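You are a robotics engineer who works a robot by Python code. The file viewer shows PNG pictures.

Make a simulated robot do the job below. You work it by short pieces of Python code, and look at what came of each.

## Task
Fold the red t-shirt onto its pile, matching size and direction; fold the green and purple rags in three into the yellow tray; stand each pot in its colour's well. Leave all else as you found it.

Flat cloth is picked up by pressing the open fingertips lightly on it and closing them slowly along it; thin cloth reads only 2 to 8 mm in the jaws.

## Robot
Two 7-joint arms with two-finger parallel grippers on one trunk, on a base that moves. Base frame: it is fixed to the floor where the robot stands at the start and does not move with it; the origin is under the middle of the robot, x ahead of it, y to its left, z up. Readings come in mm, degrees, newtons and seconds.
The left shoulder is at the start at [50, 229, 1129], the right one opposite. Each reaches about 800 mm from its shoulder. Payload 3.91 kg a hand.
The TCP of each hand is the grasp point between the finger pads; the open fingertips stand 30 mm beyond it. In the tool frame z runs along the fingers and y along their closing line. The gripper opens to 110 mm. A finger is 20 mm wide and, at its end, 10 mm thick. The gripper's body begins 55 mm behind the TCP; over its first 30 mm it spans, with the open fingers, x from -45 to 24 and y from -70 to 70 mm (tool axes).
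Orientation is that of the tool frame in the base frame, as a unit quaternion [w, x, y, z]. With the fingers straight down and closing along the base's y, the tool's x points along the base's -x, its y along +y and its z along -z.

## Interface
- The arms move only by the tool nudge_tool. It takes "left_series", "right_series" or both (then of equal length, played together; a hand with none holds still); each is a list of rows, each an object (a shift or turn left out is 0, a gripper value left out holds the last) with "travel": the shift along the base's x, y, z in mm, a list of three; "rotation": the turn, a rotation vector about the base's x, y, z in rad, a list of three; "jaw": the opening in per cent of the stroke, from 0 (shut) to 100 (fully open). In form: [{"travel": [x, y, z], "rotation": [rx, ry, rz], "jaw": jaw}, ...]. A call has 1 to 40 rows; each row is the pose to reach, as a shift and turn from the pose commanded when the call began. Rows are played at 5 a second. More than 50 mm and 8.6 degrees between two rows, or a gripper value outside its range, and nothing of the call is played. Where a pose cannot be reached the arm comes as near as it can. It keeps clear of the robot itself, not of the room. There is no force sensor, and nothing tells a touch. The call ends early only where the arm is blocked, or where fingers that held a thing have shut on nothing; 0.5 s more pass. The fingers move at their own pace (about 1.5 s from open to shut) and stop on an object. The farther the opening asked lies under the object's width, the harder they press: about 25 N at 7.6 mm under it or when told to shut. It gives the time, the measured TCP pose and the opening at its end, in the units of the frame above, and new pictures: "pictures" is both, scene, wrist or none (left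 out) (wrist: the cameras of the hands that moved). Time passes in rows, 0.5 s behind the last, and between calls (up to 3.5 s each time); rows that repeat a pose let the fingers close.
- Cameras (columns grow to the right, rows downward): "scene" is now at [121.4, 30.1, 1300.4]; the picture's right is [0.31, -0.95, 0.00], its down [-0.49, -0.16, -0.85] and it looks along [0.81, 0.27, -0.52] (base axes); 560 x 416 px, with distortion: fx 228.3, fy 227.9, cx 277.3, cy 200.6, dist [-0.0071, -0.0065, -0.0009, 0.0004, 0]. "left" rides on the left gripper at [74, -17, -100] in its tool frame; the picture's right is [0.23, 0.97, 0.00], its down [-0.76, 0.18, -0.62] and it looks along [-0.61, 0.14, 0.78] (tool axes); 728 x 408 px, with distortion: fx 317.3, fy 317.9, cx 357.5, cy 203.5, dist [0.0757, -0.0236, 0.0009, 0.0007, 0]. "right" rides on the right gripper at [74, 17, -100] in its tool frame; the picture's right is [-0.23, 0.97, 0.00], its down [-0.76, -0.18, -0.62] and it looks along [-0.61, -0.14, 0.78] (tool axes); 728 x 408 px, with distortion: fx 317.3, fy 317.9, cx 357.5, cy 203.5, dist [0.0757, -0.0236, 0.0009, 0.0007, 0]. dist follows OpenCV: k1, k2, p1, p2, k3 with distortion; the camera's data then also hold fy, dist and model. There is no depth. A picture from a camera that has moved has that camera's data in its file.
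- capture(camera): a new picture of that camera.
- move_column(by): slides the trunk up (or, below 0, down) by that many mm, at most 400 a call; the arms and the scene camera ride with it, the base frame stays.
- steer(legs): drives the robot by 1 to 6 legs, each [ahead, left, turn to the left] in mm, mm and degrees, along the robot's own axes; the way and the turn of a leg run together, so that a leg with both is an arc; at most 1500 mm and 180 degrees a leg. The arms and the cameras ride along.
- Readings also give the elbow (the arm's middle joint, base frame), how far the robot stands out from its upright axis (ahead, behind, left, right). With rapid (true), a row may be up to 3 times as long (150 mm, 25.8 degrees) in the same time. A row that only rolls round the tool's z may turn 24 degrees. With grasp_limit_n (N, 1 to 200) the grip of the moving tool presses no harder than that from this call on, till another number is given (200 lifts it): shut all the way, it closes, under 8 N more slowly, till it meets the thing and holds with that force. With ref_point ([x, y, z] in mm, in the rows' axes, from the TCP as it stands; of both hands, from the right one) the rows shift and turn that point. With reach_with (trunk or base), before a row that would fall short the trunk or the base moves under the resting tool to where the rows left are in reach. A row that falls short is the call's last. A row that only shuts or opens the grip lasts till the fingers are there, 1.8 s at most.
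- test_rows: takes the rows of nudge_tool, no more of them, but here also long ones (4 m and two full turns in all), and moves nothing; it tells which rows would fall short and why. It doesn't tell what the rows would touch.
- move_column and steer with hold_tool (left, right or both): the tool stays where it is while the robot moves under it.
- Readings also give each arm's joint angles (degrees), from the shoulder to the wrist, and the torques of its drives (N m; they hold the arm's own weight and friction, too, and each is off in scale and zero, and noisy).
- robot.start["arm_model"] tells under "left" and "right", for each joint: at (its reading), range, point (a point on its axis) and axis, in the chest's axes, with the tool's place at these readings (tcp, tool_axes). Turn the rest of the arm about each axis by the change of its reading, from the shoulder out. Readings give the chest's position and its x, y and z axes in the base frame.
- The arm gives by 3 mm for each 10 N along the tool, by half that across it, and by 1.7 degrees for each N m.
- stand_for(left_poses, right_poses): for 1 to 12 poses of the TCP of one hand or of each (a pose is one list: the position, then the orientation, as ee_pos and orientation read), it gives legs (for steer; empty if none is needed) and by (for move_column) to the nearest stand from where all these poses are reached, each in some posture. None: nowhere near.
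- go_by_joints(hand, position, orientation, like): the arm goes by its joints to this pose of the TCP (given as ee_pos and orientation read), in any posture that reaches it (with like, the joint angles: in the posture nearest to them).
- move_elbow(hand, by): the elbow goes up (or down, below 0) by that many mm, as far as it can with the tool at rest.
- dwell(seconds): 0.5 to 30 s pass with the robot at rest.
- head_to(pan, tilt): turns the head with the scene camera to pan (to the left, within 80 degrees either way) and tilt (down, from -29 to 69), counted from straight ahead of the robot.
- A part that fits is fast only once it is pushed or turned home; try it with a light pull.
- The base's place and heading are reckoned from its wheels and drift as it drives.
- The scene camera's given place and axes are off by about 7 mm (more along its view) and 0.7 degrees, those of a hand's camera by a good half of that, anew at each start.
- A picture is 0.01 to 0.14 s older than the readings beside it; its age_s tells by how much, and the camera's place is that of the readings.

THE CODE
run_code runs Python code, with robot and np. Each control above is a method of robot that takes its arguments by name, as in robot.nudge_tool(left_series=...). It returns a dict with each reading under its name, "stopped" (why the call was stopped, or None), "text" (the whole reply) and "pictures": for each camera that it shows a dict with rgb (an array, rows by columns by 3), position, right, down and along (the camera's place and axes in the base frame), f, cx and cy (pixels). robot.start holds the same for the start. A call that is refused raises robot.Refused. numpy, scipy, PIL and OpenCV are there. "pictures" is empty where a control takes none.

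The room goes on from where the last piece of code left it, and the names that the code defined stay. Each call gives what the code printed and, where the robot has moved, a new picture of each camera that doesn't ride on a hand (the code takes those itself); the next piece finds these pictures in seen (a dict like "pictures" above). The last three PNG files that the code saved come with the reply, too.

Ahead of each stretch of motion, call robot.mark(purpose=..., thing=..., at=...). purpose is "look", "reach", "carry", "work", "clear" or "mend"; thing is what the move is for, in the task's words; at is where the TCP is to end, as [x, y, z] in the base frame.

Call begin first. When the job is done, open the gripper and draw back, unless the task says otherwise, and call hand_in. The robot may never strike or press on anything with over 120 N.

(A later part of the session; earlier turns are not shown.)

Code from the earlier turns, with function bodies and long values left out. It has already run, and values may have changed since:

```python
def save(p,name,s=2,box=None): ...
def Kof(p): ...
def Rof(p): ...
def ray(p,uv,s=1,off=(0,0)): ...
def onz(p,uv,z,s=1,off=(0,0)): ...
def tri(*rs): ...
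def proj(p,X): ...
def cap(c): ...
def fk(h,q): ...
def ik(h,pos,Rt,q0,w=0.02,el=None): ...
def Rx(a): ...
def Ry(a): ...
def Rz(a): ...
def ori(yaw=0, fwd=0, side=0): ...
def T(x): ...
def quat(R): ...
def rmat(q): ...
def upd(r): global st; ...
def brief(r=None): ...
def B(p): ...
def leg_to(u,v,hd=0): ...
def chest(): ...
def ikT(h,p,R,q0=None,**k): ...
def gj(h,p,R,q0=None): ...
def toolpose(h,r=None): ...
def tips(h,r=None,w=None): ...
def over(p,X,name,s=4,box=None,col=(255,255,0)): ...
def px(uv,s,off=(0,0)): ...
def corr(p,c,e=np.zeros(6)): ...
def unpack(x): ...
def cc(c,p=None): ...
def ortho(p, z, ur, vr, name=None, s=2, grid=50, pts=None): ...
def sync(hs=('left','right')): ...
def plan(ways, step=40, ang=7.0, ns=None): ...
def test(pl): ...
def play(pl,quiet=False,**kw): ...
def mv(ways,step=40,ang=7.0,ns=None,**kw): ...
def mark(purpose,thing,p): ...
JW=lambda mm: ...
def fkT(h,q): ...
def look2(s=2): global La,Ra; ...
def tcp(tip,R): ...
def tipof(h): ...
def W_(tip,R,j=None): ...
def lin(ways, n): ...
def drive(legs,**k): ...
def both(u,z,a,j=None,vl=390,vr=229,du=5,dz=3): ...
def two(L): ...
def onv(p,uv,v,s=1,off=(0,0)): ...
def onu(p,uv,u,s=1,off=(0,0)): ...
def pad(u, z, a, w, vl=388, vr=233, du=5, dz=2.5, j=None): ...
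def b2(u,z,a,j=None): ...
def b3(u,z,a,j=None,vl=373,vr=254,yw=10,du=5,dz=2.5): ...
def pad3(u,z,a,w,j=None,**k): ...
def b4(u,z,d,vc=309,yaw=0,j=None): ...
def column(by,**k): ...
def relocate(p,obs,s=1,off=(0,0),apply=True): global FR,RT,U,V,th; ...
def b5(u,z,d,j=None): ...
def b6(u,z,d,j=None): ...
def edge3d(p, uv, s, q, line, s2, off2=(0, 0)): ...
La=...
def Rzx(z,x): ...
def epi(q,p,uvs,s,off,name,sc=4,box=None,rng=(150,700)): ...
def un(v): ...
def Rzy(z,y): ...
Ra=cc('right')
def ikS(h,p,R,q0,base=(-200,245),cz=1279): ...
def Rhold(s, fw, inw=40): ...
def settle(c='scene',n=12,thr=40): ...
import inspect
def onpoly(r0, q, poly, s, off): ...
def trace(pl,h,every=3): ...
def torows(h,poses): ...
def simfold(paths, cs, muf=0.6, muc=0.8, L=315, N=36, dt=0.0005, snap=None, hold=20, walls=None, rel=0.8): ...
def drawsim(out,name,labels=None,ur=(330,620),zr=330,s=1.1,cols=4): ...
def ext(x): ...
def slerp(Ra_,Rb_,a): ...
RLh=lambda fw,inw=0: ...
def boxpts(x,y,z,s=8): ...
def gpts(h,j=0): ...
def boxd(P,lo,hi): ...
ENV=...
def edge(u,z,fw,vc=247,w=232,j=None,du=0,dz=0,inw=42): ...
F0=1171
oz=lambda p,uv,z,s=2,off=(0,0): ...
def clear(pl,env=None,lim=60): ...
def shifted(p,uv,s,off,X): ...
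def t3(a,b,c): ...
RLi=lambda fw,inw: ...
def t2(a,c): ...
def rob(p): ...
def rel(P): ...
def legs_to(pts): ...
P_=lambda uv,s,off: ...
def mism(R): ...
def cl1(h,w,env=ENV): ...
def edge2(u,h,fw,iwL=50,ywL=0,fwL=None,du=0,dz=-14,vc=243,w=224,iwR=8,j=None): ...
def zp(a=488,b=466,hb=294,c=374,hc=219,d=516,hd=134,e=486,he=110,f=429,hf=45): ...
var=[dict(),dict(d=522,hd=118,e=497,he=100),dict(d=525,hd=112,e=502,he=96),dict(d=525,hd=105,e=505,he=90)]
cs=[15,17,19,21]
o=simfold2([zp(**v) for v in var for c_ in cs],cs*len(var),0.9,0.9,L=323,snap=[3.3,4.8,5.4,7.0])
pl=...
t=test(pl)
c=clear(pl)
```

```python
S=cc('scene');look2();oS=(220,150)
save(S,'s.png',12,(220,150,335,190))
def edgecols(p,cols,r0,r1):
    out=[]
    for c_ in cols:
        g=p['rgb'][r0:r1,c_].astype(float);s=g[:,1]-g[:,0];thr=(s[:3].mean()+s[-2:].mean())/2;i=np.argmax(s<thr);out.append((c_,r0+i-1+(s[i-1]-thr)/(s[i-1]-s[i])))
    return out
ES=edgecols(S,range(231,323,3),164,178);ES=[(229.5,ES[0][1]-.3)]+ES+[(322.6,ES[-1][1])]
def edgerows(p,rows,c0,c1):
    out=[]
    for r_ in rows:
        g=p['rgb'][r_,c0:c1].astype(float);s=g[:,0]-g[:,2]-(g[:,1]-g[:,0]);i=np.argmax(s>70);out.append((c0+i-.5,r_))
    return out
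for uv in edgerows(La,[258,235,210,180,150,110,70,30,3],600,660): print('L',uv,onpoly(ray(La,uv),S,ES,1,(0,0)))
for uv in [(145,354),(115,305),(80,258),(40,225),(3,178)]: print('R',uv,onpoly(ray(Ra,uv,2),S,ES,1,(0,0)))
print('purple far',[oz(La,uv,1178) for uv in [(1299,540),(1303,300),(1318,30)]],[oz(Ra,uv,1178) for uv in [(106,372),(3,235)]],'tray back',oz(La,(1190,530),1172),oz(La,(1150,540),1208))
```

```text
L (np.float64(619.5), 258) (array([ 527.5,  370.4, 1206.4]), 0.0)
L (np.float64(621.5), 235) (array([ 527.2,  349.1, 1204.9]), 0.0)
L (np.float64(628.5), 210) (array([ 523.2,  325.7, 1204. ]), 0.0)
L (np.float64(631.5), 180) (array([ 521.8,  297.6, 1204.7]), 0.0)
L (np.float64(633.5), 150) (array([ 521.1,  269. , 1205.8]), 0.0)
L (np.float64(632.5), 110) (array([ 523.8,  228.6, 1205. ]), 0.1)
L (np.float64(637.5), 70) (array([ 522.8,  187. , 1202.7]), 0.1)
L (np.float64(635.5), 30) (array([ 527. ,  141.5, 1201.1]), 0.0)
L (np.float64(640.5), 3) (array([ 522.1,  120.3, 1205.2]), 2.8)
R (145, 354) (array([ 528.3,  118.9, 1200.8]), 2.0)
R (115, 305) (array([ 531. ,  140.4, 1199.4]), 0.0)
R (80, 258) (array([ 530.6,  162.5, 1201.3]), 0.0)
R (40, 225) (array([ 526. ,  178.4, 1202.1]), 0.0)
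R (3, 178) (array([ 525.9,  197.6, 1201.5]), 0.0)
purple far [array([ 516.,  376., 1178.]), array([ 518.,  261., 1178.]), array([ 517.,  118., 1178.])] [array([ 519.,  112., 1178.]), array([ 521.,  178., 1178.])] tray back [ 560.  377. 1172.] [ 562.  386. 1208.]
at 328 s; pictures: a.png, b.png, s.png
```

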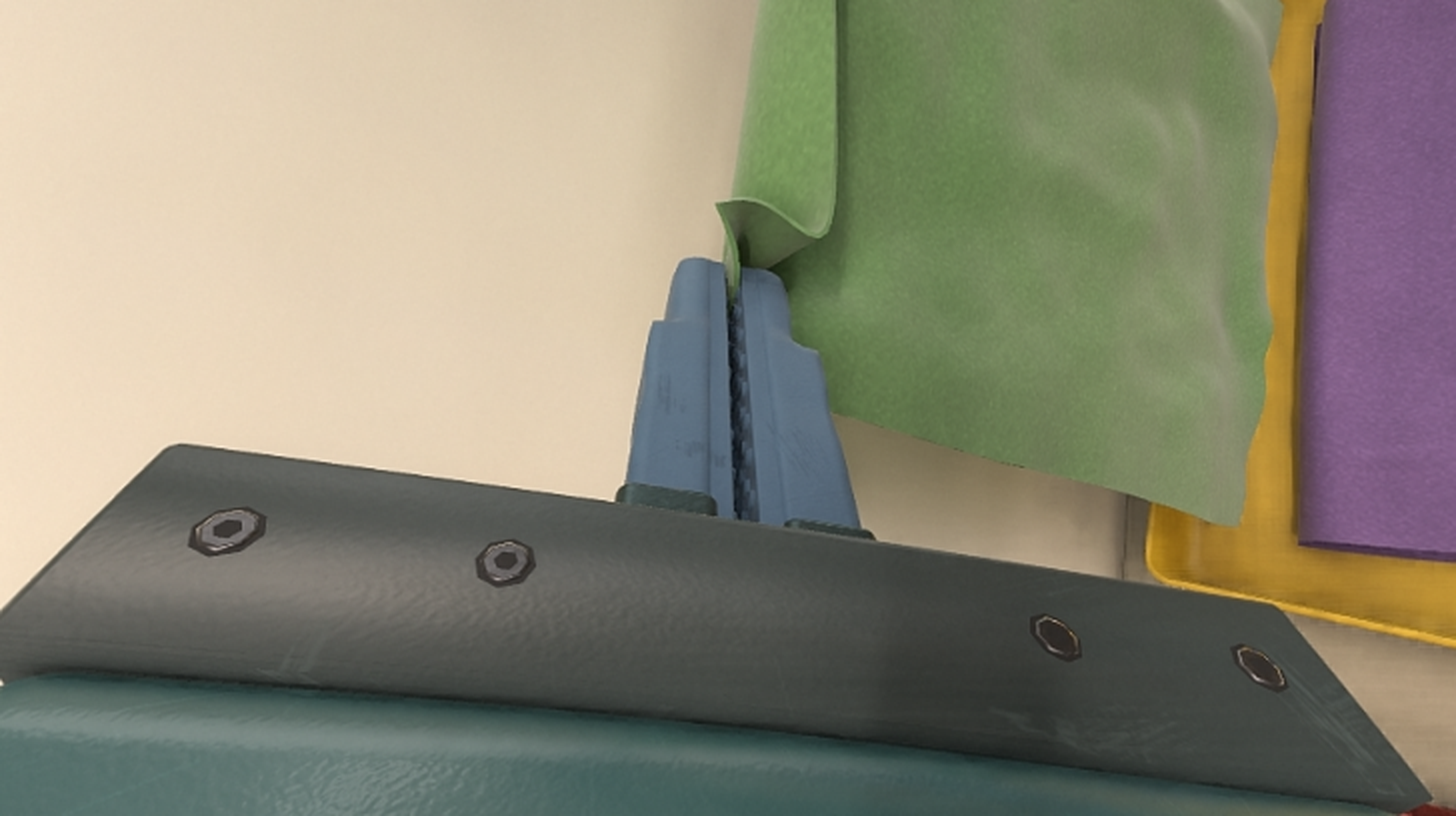

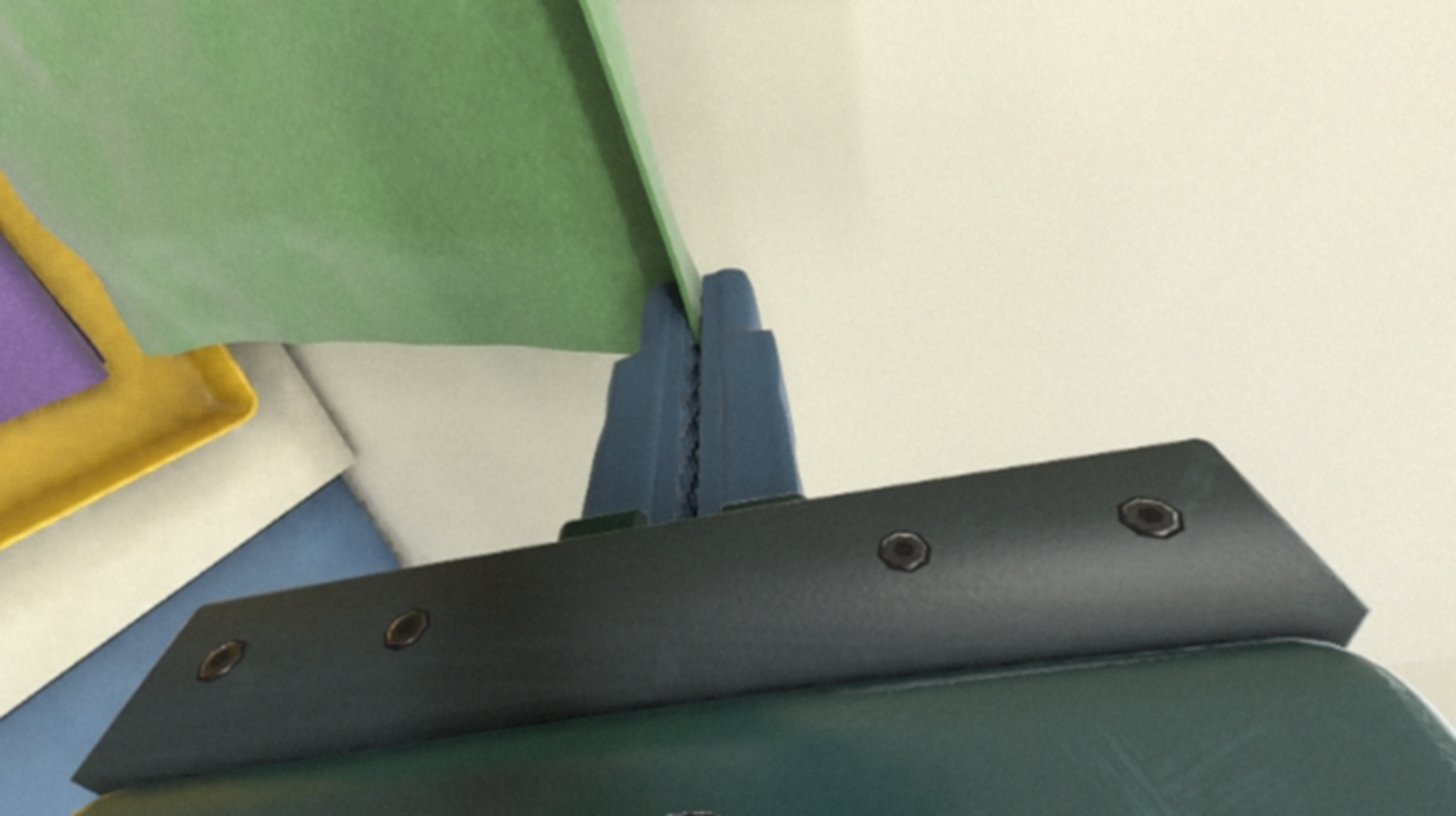

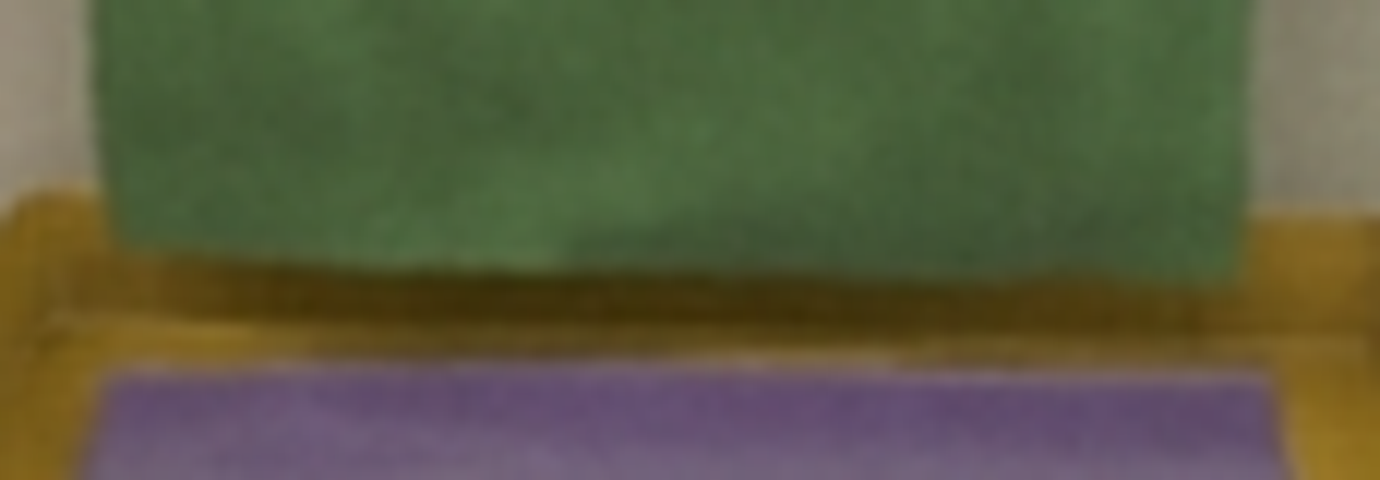

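```python
src=inspect.getsource(simfold).replace("def simfold(","def simfold3(")
old="Nn=np.maximum(0,np.where(x.imag<1,kc*(1-x.imag)-300*v.imag,0));f+=1j*Nn-np.clip(v.real*900,-muf*Nn,muf*Nn)"
new="""z0=1+np.interp(x.real,TU,TZ);sl=(np.interp(x.real+1,TU,TZ)-np.interp(x.real-1,TU,TZ))/2;tg_=(1+1j*sl)/np.hypot(1,sl);pen=(z0-x.imag)*tg_.real;w_=v*np.conj(tg_);mu_=np.where(z0>1.5,muf,0.45)
        Nn=np.maximum(0,np.where(pen>0,kc*pen-300*w_.imag,0));f+=(1j*Nn-np.clip(w_.real*900,-mu_*Nn,mu_*Nn))*tg_"""
assert old in src;exec(src.replace(old,new))
TU=[392,402,425,460,500,508,514,518];TZ=[0,9,19,8,13,12,8,0]
def zp(a=520,b=480,hb=310,b2=455,hb2=288,c=385,hc=222,d=528,hd=140,e=500,he=115,f=446,hf=46):
    return [(0,a,340,24),(0.8,a,340,24),(1.4,a,312,24),(2.2,b,hb,26),(2.8,b2,hb2,28),(3.8,c,hc,34),(5.2,d,hd,35),(5.8,e,he,42),(7.0,f,hf,56),(7.3,f,hf,56)]
var=[dict(),dict(b=470,hb=306,b2=440,hb2=284,c=380,hc=220,d=525,hd=136),dict(b=460,hb=306,b2=425,hb2=284,c=372,hc=218,d=522,hd=134,f=440)]
o=simfold3([zp(**v) for v in var for c_ in cs],cs*len(var),0.9,0.9,L=328,N=42,snap=[2.2,2.8,3.8,5.2,7.2],dt=4e-4);drawsim(o,'s.png',zr=200,ur=(340,580),s=1.4)
for k,(x,y) in enumerate(zip(list(o.values())[-1],list(o.values())[-2])): print(k//4,cs[k%4],ext(x),ext(y))
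```

```text
0 15 ([543, 450, 552, 439], 22) ([537, 442, 535, 437], 59)
0 17 ([544, 452, 552, 440], 23) ([539, 444, 537, 437], 59)
0 19 ([549, 457, 557, 445], 24) ([544, 449, 539, 437], 59)
0 21 ([549, 457, 559, 449], 25) ([544, 449, 540, 437], 59)
1 15 ([542, 446, 552, 448], 26) ([536, 437, 529, 437], 59)
1 17 ([543, 452, 562, 456], 25) ([537, 439, 531, 437], 59)
1 19 ([544, 454, 559, 446], 24) ([540, 447, 539, 437], 59)
1 21 ([542, 458, 565, 457], 28) ([539, 447, 539, 437], 59)
2 15 ([540, 443, 547, 442], 26) ([535, 433, 523, 431], 59)
2 17 ([542, 449, 557, 453], 26) ([536, 436, 525, 431], 59)
2 19 ([542, 454, 564, 457], 26) ([536, 439, 531, 431], 59)
2 21 ([541, 457, 569, 464], 28) ([537, 442, 534, 431], 59)
at 328 s; pictures: s.png
```

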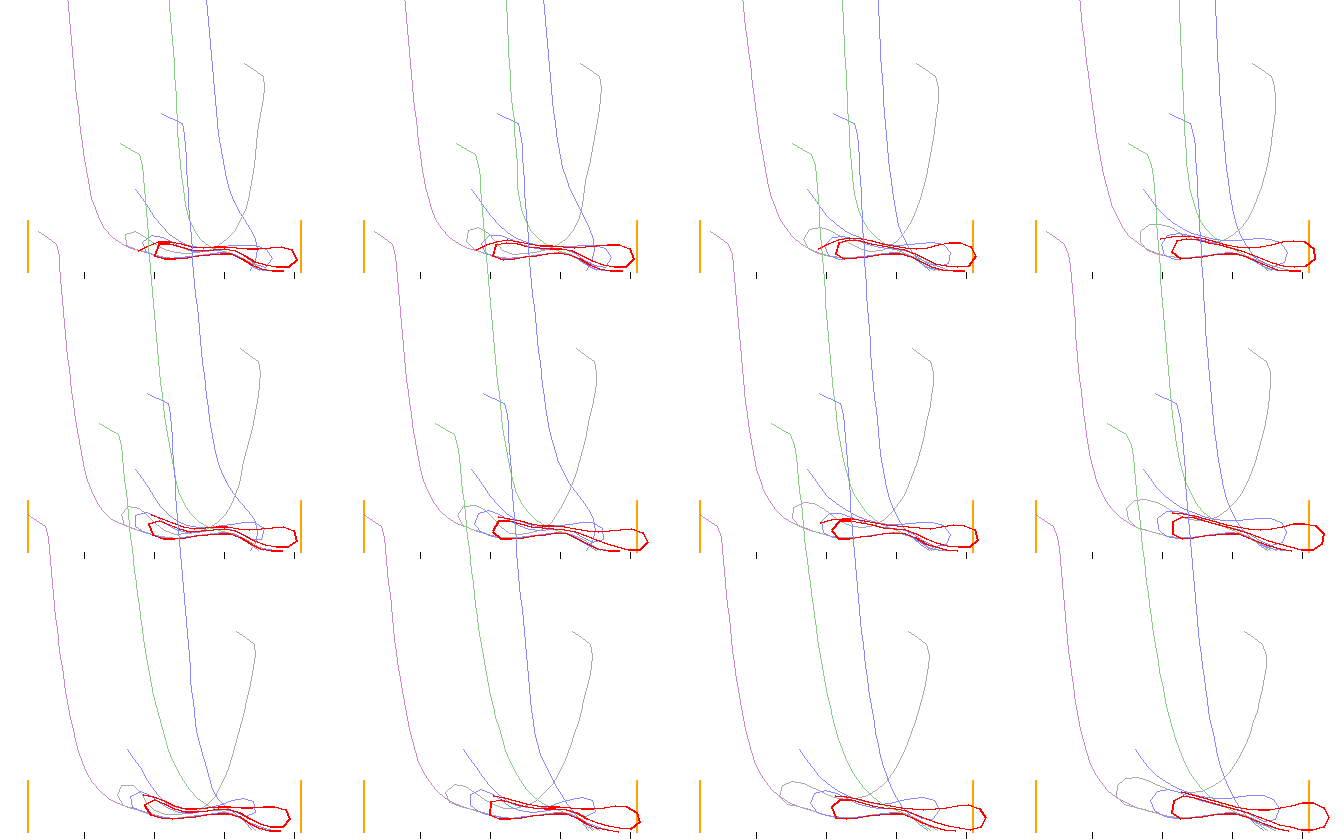

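```python
import inspect
brief()
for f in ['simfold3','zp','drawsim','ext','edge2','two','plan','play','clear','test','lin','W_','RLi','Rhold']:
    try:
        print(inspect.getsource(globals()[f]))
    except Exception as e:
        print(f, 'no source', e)
```

```text
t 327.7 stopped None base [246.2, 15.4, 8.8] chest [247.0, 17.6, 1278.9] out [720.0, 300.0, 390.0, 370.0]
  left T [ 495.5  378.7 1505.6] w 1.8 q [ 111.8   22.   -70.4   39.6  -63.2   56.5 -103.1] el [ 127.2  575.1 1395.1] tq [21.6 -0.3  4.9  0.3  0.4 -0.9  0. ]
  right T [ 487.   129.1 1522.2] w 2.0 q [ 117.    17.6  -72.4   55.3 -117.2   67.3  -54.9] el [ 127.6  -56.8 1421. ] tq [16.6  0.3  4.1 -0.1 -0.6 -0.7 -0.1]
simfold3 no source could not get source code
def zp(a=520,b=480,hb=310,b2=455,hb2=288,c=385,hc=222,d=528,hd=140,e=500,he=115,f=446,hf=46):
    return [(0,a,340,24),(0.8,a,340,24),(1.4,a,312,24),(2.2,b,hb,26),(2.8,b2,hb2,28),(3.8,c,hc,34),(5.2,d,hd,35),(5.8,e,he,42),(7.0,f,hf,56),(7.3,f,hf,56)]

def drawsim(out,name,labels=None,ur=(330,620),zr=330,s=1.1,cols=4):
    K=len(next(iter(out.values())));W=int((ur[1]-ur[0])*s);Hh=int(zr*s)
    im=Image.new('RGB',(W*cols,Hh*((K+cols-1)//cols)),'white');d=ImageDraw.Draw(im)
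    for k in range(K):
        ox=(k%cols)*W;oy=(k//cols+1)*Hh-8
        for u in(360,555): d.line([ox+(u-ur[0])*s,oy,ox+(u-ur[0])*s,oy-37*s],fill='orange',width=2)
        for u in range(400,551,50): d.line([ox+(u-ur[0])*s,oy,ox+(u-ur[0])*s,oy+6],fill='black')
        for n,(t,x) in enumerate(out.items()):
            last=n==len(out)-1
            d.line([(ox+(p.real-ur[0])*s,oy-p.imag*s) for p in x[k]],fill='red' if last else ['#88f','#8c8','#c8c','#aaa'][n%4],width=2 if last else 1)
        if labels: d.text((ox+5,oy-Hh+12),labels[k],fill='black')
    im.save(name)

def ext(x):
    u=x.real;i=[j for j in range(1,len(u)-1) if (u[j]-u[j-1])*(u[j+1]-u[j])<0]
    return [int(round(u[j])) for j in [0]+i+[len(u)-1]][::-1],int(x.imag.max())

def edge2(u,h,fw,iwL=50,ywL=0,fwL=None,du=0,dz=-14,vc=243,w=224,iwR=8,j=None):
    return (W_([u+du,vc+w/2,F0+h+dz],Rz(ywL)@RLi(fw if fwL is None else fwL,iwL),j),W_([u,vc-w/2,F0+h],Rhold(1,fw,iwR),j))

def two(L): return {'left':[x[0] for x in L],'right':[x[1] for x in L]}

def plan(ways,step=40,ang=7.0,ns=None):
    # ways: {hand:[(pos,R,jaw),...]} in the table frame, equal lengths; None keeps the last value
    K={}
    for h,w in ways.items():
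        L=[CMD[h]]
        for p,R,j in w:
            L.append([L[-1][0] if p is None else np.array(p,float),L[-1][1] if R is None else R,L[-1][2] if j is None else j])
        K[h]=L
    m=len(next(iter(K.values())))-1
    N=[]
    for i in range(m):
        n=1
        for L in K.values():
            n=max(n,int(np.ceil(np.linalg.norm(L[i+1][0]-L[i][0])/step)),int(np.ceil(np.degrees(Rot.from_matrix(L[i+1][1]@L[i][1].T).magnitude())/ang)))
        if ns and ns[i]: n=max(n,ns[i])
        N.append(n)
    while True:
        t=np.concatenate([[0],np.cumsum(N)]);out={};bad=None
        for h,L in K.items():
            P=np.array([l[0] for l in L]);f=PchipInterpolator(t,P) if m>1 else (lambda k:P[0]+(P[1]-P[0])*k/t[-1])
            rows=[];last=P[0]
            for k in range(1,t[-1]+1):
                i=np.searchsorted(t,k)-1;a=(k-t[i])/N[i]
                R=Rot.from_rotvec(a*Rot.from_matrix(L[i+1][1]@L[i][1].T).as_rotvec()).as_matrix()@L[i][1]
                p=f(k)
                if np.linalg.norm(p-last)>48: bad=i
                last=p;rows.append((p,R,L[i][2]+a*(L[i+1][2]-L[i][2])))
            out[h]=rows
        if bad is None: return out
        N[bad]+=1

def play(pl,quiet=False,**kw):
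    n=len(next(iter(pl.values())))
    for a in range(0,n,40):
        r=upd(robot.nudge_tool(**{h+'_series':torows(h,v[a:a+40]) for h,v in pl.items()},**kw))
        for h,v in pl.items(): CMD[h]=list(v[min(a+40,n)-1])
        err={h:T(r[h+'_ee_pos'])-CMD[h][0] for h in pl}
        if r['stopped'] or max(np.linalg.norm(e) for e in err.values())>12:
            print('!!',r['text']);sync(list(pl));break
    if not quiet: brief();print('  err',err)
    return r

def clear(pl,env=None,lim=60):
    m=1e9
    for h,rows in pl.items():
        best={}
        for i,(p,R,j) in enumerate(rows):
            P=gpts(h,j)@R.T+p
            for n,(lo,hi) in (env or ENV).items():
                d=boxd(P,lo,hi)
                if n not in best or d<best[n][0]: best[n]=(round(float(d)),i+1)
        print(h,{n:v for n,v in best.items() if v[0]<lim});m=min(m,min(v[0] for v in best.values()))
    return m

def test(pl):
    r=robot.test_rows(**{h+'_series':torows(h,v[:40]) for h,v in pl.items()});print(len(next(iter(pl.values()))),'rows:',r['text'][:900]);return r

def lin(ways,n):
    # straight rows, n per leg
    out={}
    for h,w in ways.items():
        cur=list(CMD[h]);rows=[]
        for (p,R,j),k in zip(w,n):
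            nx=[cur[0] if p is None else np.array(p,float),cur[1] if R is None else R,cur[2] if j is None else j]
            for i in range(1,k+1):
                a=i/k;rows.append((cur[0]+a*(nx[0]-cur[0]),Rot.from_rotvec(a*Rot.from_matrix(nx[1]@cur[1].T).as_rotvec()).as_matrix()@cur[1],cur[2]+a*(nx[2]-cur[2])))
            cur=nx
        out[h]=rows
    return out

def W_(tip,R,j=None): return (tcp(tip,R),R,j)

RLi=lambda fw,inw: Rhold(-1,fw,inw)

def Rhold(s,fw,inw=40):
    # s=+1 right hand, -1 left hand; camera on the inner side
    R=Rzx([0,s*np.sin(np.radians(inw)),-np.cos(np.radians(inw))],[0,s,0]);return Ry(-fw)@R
at 328 s; pictures: none, as the robot has not moved
```

```python
S=cc('scene');save(S,'s.png',2)
look2()
print(tipof('left'),tipof('right'),F0)
print(ENV)
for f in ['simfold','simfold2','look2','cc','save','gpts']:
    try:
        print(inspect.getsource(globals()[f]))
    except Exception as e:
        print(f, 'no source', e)
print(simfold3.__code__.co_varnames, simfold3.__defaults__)
```

```text
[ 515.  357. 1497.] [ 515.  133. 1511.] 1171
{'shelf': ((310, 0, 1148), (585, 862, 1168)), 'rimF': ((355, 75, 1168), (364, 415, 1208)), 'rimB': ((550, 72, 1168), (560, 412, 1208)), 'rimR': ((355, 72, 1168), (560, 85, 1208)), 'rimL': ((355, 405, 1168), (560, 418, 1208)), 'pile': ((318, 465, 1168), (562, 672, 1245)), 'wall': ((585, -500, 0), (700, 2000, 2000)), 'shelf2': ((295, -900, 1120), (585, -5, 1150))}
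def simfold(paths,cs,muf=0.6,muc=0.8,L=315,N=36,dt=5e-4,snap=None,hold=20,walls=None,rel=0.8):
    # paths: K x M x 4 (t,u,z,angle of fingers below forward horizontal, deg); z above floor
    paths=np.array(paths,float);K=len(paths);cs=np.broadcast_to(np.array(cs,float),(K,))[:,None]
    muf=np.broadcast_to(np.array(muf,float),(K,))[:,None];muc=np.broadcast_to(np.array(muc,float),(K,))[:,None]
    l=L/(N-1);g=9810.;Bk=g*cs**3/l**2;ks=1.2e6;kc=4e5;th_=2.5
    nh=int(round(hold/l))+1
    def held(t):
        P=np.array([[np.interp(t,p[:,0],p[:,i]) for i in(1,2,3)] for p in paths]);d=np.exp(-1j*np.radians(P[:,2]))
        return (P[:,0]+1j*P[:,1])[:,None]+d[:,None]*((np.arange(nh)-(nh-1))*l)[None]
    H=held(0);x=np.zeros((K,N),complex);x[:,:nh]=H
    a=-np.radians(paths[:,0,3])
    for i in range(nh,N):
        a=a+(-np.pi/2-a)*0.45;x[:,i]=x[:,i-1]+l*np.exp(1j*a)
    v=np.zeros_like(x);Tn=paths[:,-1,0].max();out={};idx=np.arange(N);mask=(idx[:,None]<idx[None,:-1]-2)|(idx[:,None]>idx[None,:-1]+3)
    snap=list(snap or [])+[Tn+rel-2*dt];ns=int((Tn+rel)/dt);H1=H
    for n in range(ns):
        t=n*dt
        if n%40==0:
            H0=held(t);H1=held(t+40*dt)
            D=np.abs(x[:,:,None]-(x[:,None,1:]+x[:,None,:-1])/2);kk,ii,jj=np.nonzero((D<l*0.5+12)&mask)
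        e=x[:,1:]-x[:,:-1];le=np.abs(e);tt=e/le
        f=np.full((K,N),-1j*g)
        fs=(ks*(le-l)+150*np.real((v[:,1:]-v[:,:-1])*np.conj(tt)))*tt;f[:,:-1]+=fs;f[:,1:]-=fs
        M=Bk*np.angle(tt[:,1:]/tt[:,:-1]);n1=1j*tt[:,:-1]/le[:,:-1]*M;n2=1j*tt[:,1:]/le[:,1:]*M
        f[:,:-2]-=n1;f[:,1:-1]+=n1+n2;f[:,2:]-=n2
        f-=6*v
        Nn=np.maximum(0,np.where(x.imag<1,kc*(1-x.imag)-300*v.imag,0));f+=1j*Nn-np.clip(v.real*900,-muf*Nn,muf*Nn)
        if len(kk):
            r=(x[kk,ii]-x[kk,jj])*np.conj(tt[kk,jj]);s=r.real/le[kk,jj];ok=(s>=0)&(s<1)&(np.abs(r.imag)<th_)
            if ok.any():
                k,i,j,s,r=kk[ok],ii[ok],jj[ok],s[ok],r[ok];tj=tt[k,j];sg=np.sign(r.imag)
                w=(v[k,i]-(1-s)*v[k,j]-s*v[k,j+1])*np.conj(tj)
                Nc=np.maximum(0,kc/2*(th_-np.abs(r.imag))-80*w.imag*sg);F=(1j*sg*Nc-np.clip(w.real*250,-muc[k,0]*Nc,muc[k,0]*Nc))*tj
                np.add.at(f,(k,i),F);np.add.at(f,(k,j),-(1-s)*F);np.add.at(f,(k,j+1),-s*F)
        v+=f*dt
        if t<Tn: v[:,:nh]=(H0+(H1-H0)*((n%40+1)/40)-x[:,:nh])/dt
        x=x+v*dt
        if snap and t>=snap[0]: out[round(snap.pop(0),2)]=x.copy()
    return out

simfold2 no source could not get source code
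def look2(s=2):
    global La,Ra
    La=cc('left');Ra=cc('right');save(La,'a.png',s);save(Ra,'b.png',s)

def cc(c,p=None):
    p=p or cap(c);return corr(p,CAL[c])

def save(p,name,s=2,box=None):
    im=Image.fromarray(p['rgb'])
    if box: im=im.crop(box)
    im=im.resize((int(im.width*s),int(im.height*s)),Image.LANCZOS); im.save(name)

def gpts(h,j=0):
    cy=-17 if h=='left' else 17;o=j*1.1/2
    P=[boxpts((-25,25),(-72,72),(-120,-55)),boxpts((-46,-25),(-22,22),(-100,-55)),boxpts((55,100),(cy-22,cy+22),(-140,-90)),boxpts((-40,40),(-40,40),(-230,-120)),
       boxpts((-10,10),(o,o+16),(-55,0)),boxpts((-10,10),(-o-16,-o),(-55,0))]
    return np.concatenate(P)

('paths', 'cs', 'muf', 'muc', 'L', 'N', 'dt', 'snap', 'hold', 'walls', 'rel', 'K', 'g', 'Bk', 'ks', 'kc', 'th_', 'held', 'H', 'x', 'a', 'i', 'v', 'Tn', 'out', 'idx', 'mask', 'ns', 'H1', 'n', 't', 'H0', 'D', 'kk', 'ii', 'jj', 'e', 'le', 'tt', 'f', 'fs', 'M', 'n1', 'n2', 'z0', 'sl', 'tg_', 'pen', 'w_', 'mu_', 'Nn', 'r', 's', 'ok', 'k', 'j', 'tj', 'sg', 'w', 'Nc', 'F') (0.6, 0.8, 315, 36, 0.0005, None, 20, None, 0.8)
at 328 s; pictures: s.png, a.png, b.png
```

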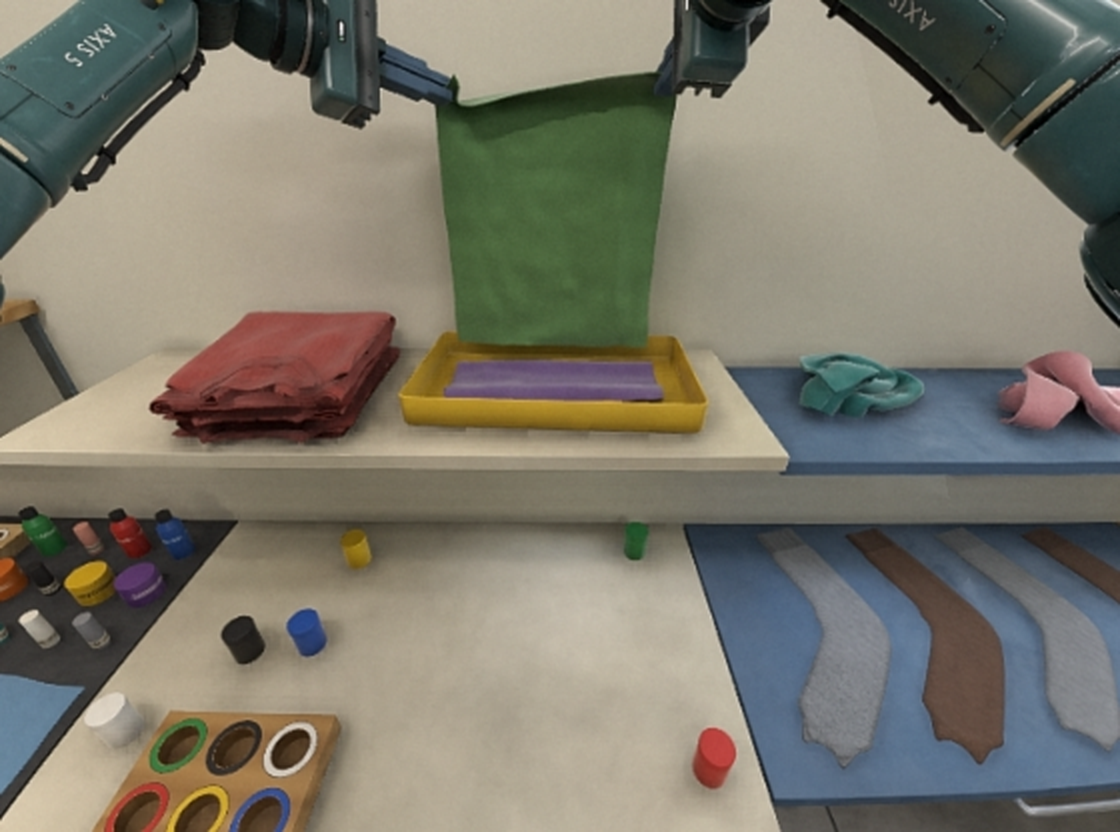

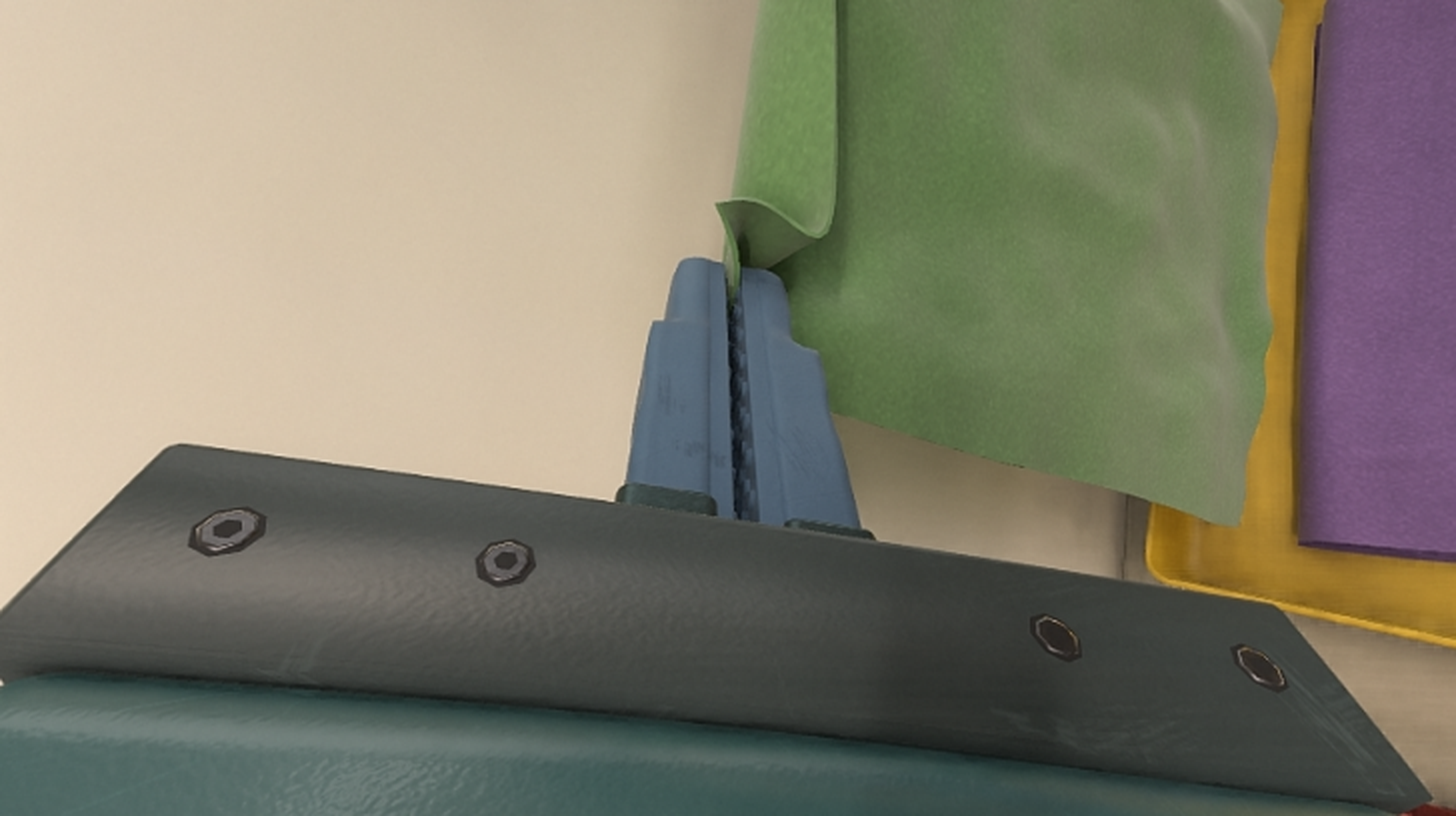

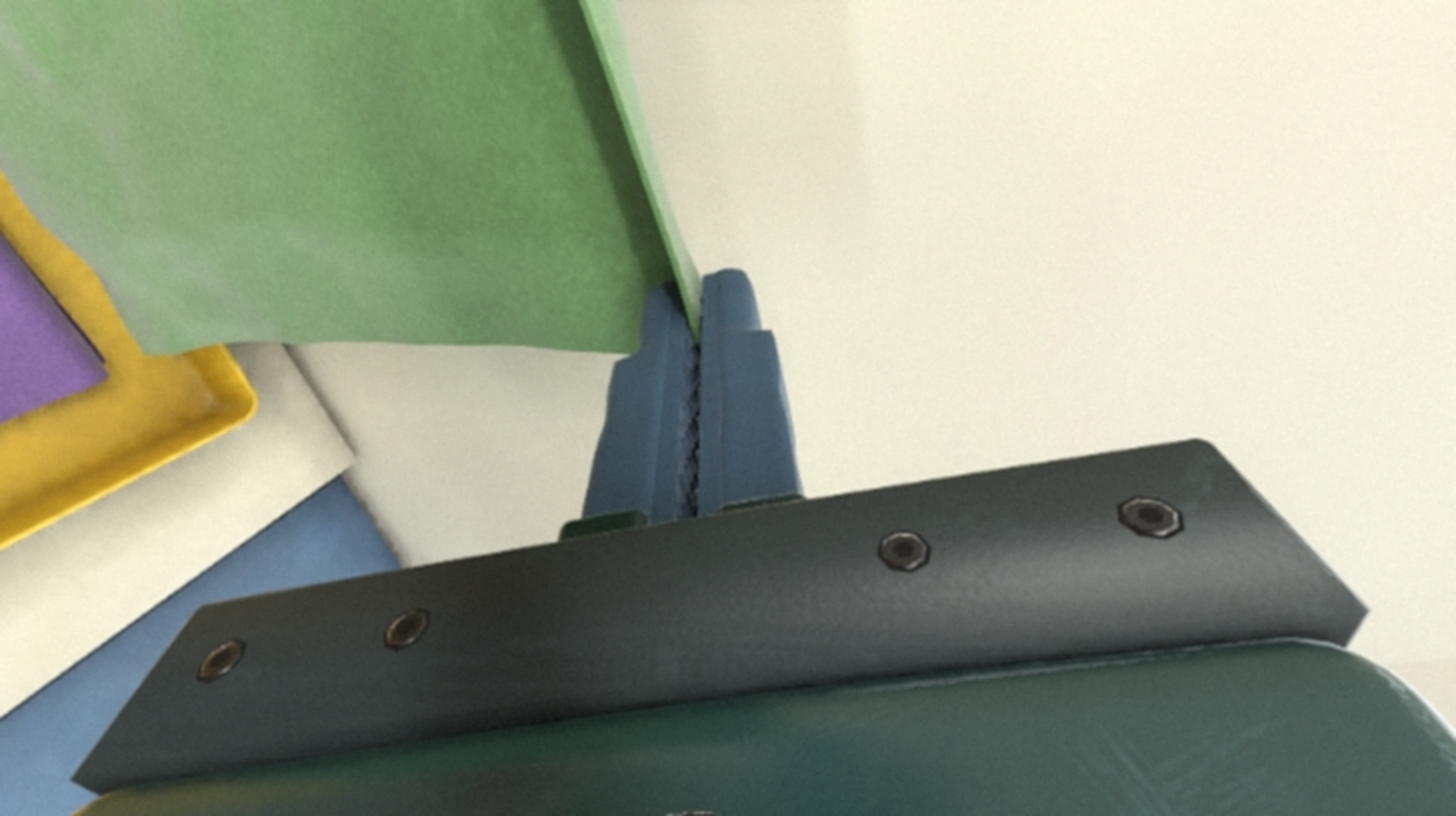

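```python
import time
t0=time.time()
cands=[dict(b=450,hb=312,b2=420,hb2=292,c=372,hc=222),
       dict(b=440,hb=312,b2=405,hb2=290,c=365,hc=222),
       dict(b=440,hb=316,b2=410,hb2=292,c=372,hc=222),
       dict(b=450,hb=318,b2=420,hb2=296,c=372,hc=222),
       dict(b=430,hb=310,b2=395,hb2=285,c=360,hc=222),
       dict(b=460,hb=320,b2=430,hb2=300,c=376,hc=222)]
paths=[];labs=[];mus=[]
for mu in (0.5,0.9):
  for c in cands:
    paths.append(zp(a=520,d=516,hd=134,e=486,he=110,f=432,hf=45,**c));labs.append(f"mu{mu} {list(c.values())}");mus.append(mu)
out=simfold3(paths,17,muf=np.array(mus),muc=np.array(mus),L=328,N=36,snap=[2.2,2.8,3.8,5.2,7.2])
for k in range(len(paths)):
    print(labs[k],[int(out[t][k][-1].real) for t in out],ext(list(out.values())[-1][k]))
drawsim(out,'sim.png',labs)
print(time.time()-t0)
```

```text
mu0.5 [450, 312, 420, 292, 372, 222] [513, 508, 503, 503, 499, 500] ([500, 392, 496, 401], 29)
mu0.5 [440, 312, 405, 290, 365, 222] [509, 477, 476, 475, 473, 473] ([474, 365, 494, 431], 26)
mu0.5 [440, 316, 410, 292, 372, 222] [503, 477, 477, 475, 473, 473] ([474, 365, 494, 431], 26)
mu0.5 [450, 318, 420, 296, 372, 222] [506, 487, 486, 484, 480, 482] ([482, 368, 481, 408], 30)
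mu0.5 [430, 310, 395, 285, 360, 222] [507, 472, 474, 475, 473, 473] ([474, 365, 494, 431], 26)
mu0.5 [460, 320, 430, 300, 376, 222] [508, 500, 497, 494, 486, 484] ([484, 375, 483, 401], 30)
mu0.9 [450, 312, 420, 292, 372, 222] [514, 510, 505, 504, 499, 499] ([500, 391, 491, 396], 29)
mu0.9 [440, 312, 405, 290, 365, 222] [511, 494, 491, 491, 484, 484] ([484, 374, 487, 408], 29)
mu0.9 [440, 316, 410, 292, 372, 222] [505, 486, 485, 484, 481, 482] ([483, 368, 482, 408], 30)
mu0.9 [450, 318, 420, 296, 372, 222] [507, 496, 494, 493, 485, 484] ([484, 375, 488, 409], 29)
mu0.9 [430, 310, 395, 285, 360, 222] [509, 482, 482, 483, 476, 474] ([475, 365, 482, 409], 29)
mu0.9 [460, 320, 430, 300, 376, 222] [508, 502, 501, 501, 497, 492] ([493, 380, 478, 386], 28)
3.20353627204895
at 328 s; pictures: sim.png
```

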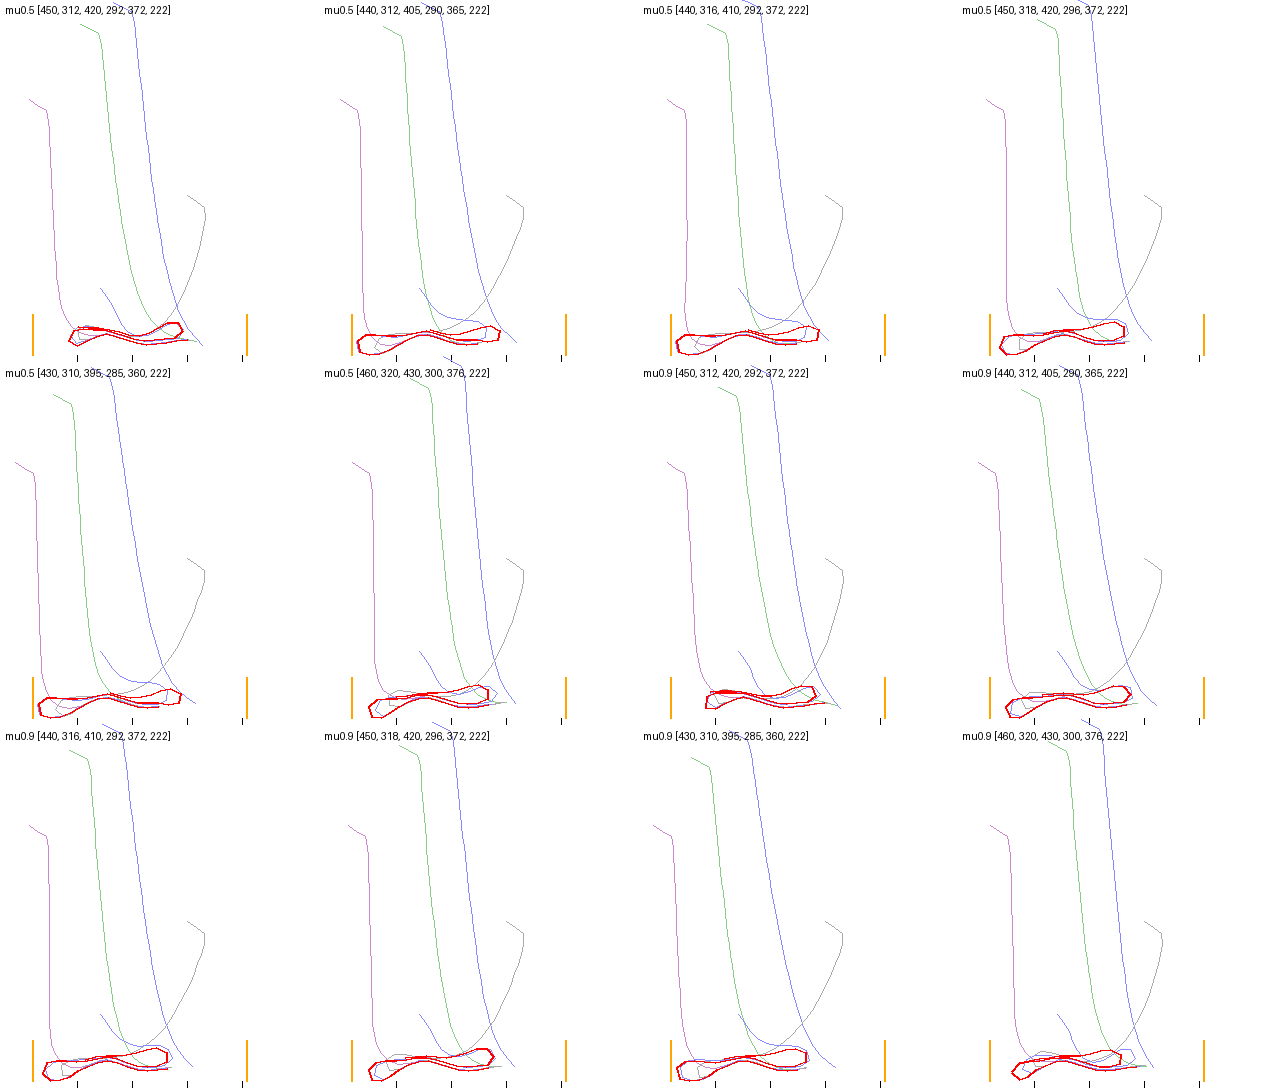

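```python
ws=[edge2(516,314,66,46,vc=245,dz=-17),edge2(490,311,65,46,vc=245,dz=-17),edge2(453,311,64,46,vc=245,dz=-17),edge2(426,292,62,46,vc=245,dz=-17)]
pl=plan(two(ws),step=12)
t=test(pl);m=clear(pl)
if 'every row' in t['text'] and m>10:
    mark('work','green rag',ws[-1][1][0])
    play(pl)
    S=cc('scene');save(S,'s.png',4,(170,110,390,240));look2()
```

```text
13 rows: every row is in reach
left {}
right {}
t 331.2 stopped None base [246.2, 15.4, 8.8] chest [247.0, 17.5, 1278.4] out [630.0, 300.0, 490.0, 440.0]
  left T [ 406.9  378.2 1455.8] w 1.8 q [111.1  42.3 -77.5  78.9 -67.4  48.7 -79.1] el [  79.7  670.4 1370. ] tq [18.3 -1.6  7.1 -1.4  0.1 -1.   0. ]
  right T [ 398.8  128.8 1476.7] w 2.0 q [ 115.6   30.2  -72.1   85.1 -116.    79.3  -39.2] el [ 109.9 -120.8 1403.9] tq [14.5 -0.7  5.2 -1.6 -0.8 -0.5 -0.1]
  err {'left': array([-0.7, -0.4,  0. ]), 'right': array([-1. , -0. , -0.2])}
at 332 s; pictures: scene, s.png, a.png, b.png
```

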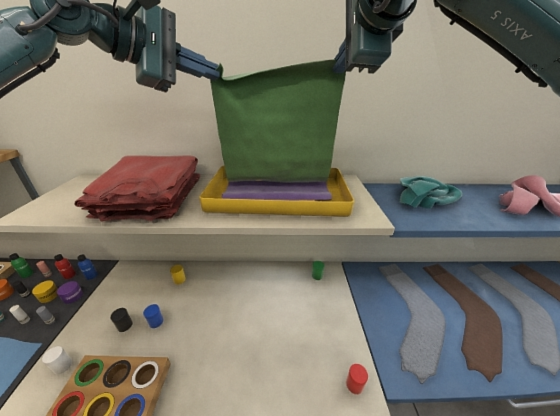

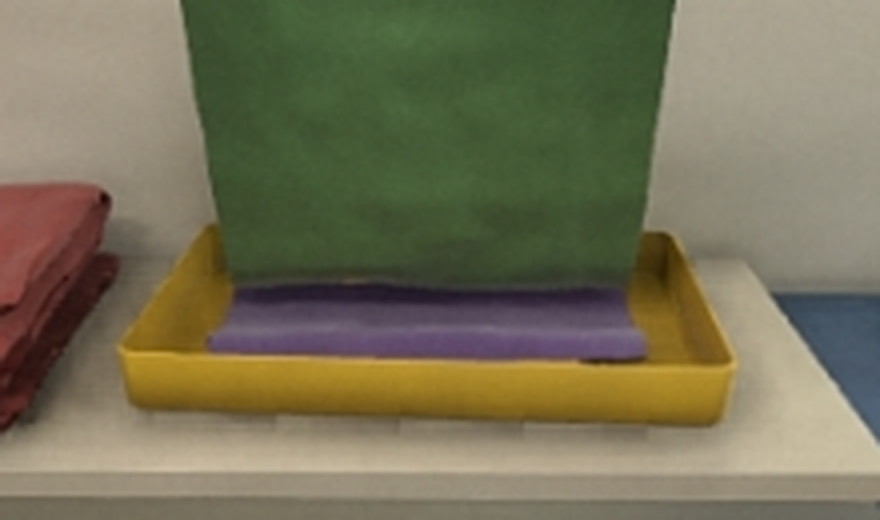

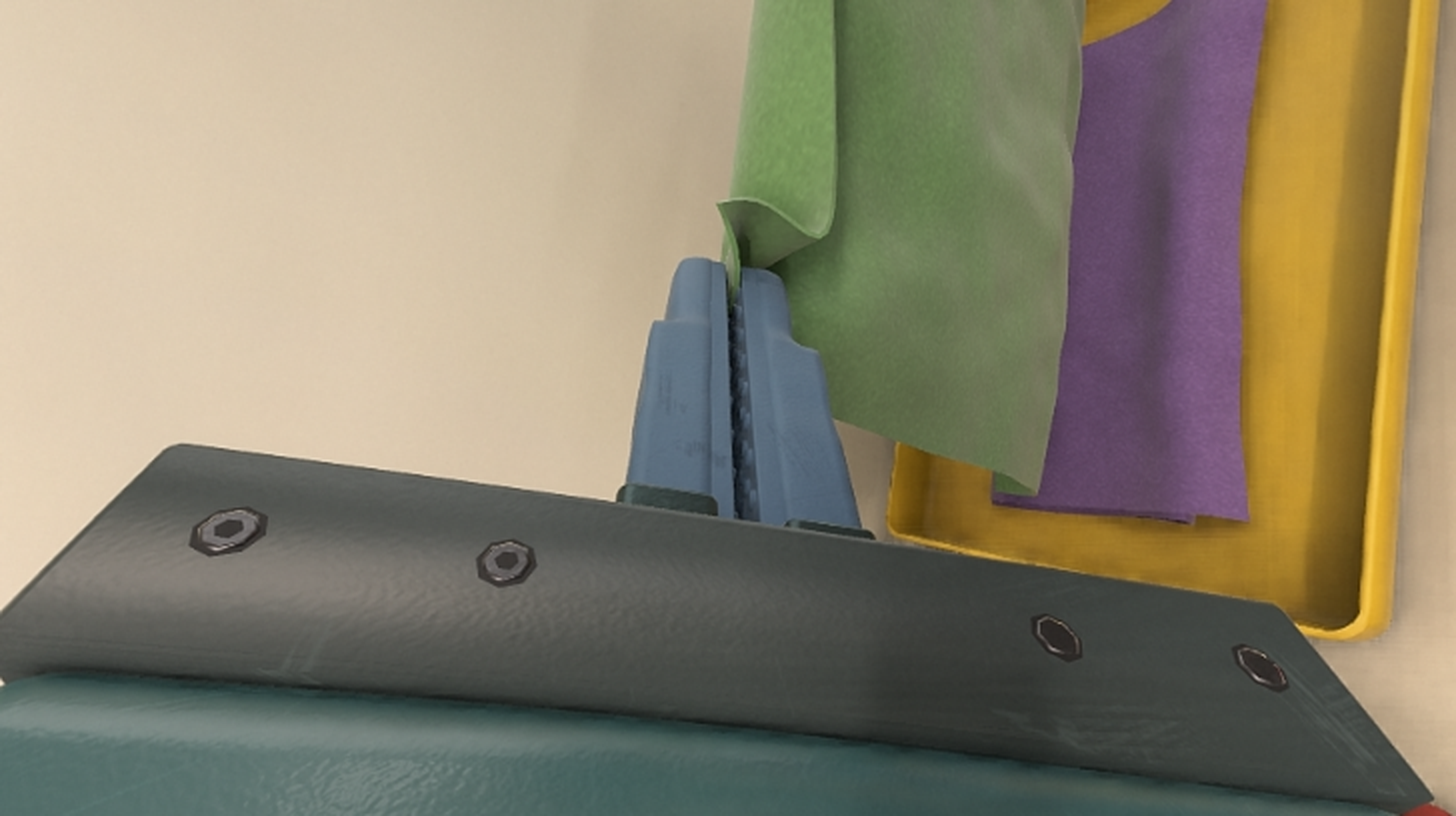

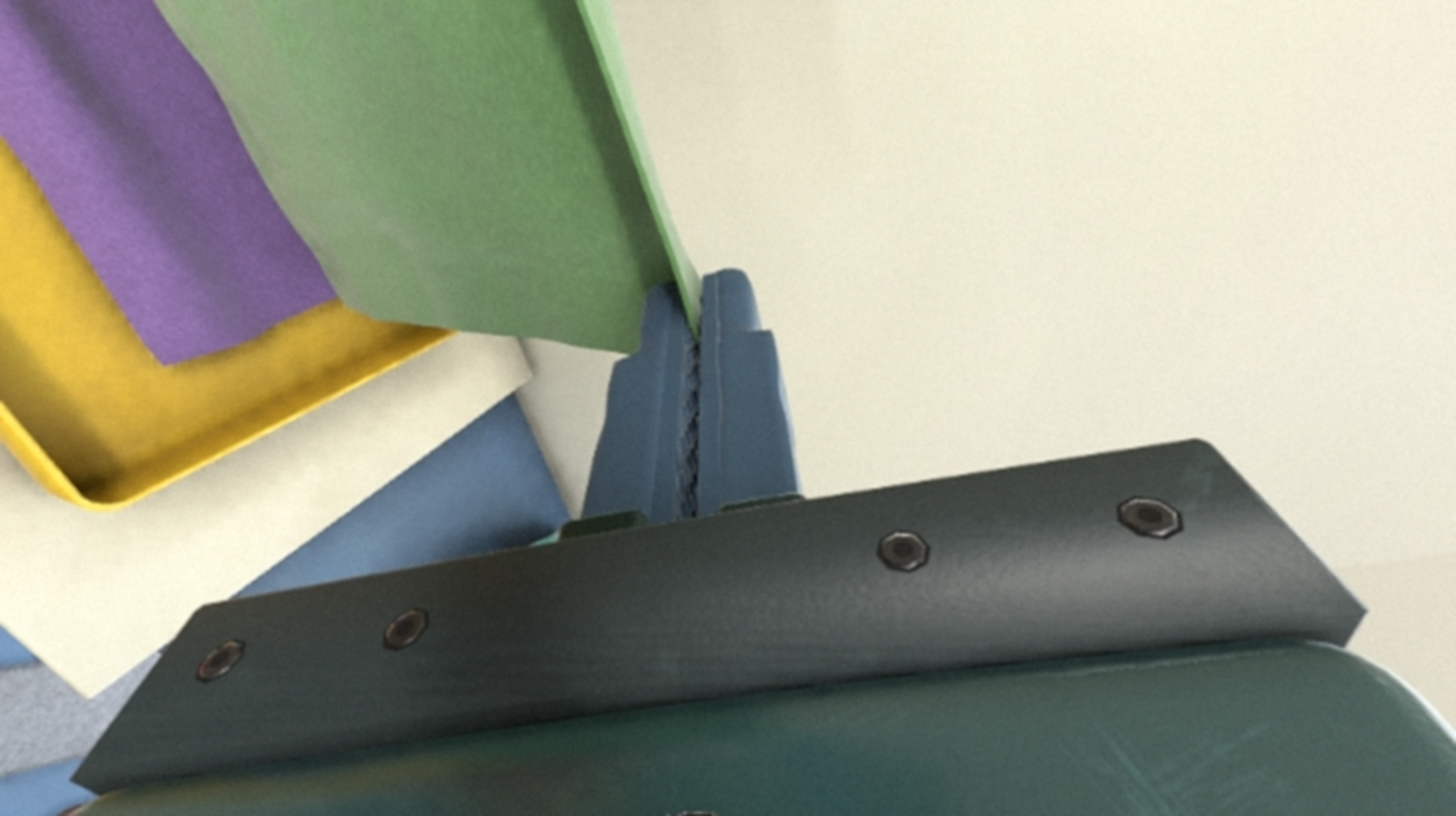

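```python
for n,p,uv,h in [('green L corner',La,(996,484),14),('green L contact',La,(1036,494),14),('purple far L',La,(992,500),6),('purple fold1 L',La,(1192,522),6),('purple edge L',La,(1248,520),8),('purple edge mid',La,(1242,250),8),('purple edge R',La,(1268,5),8),
  ('purple edge R',Ra,(166,364),8),('tray',Ra,(100,508),37),('tray L',La,(1380,636),37),('tray LB',La,(890,535),37)]:
    print(n,oz(p,uv,F0+h).round())
save(La,'a.png',6,(470,190,650,300))
```

```text
green L corner [ 507.  367. 1185.]
green L contact [ 485.  371. 1185.]
purple far L [ 513.  376. 1177.]
purple fold1 L [ 421.  376. 1177.]
purple edge L [ 402.  373. 1179.]
purple edge mid [ 408.  251. 1179.]
purple edge R [ 404.  131. 1179.]
purple edge R [ 411.  114. 1179.]
tray [ 357.   81. 1208.]
tray L [ 360.  409. 1208.]
tray LB [ 556.  405. 1208.]
at 332 s; pictures: a.png
```

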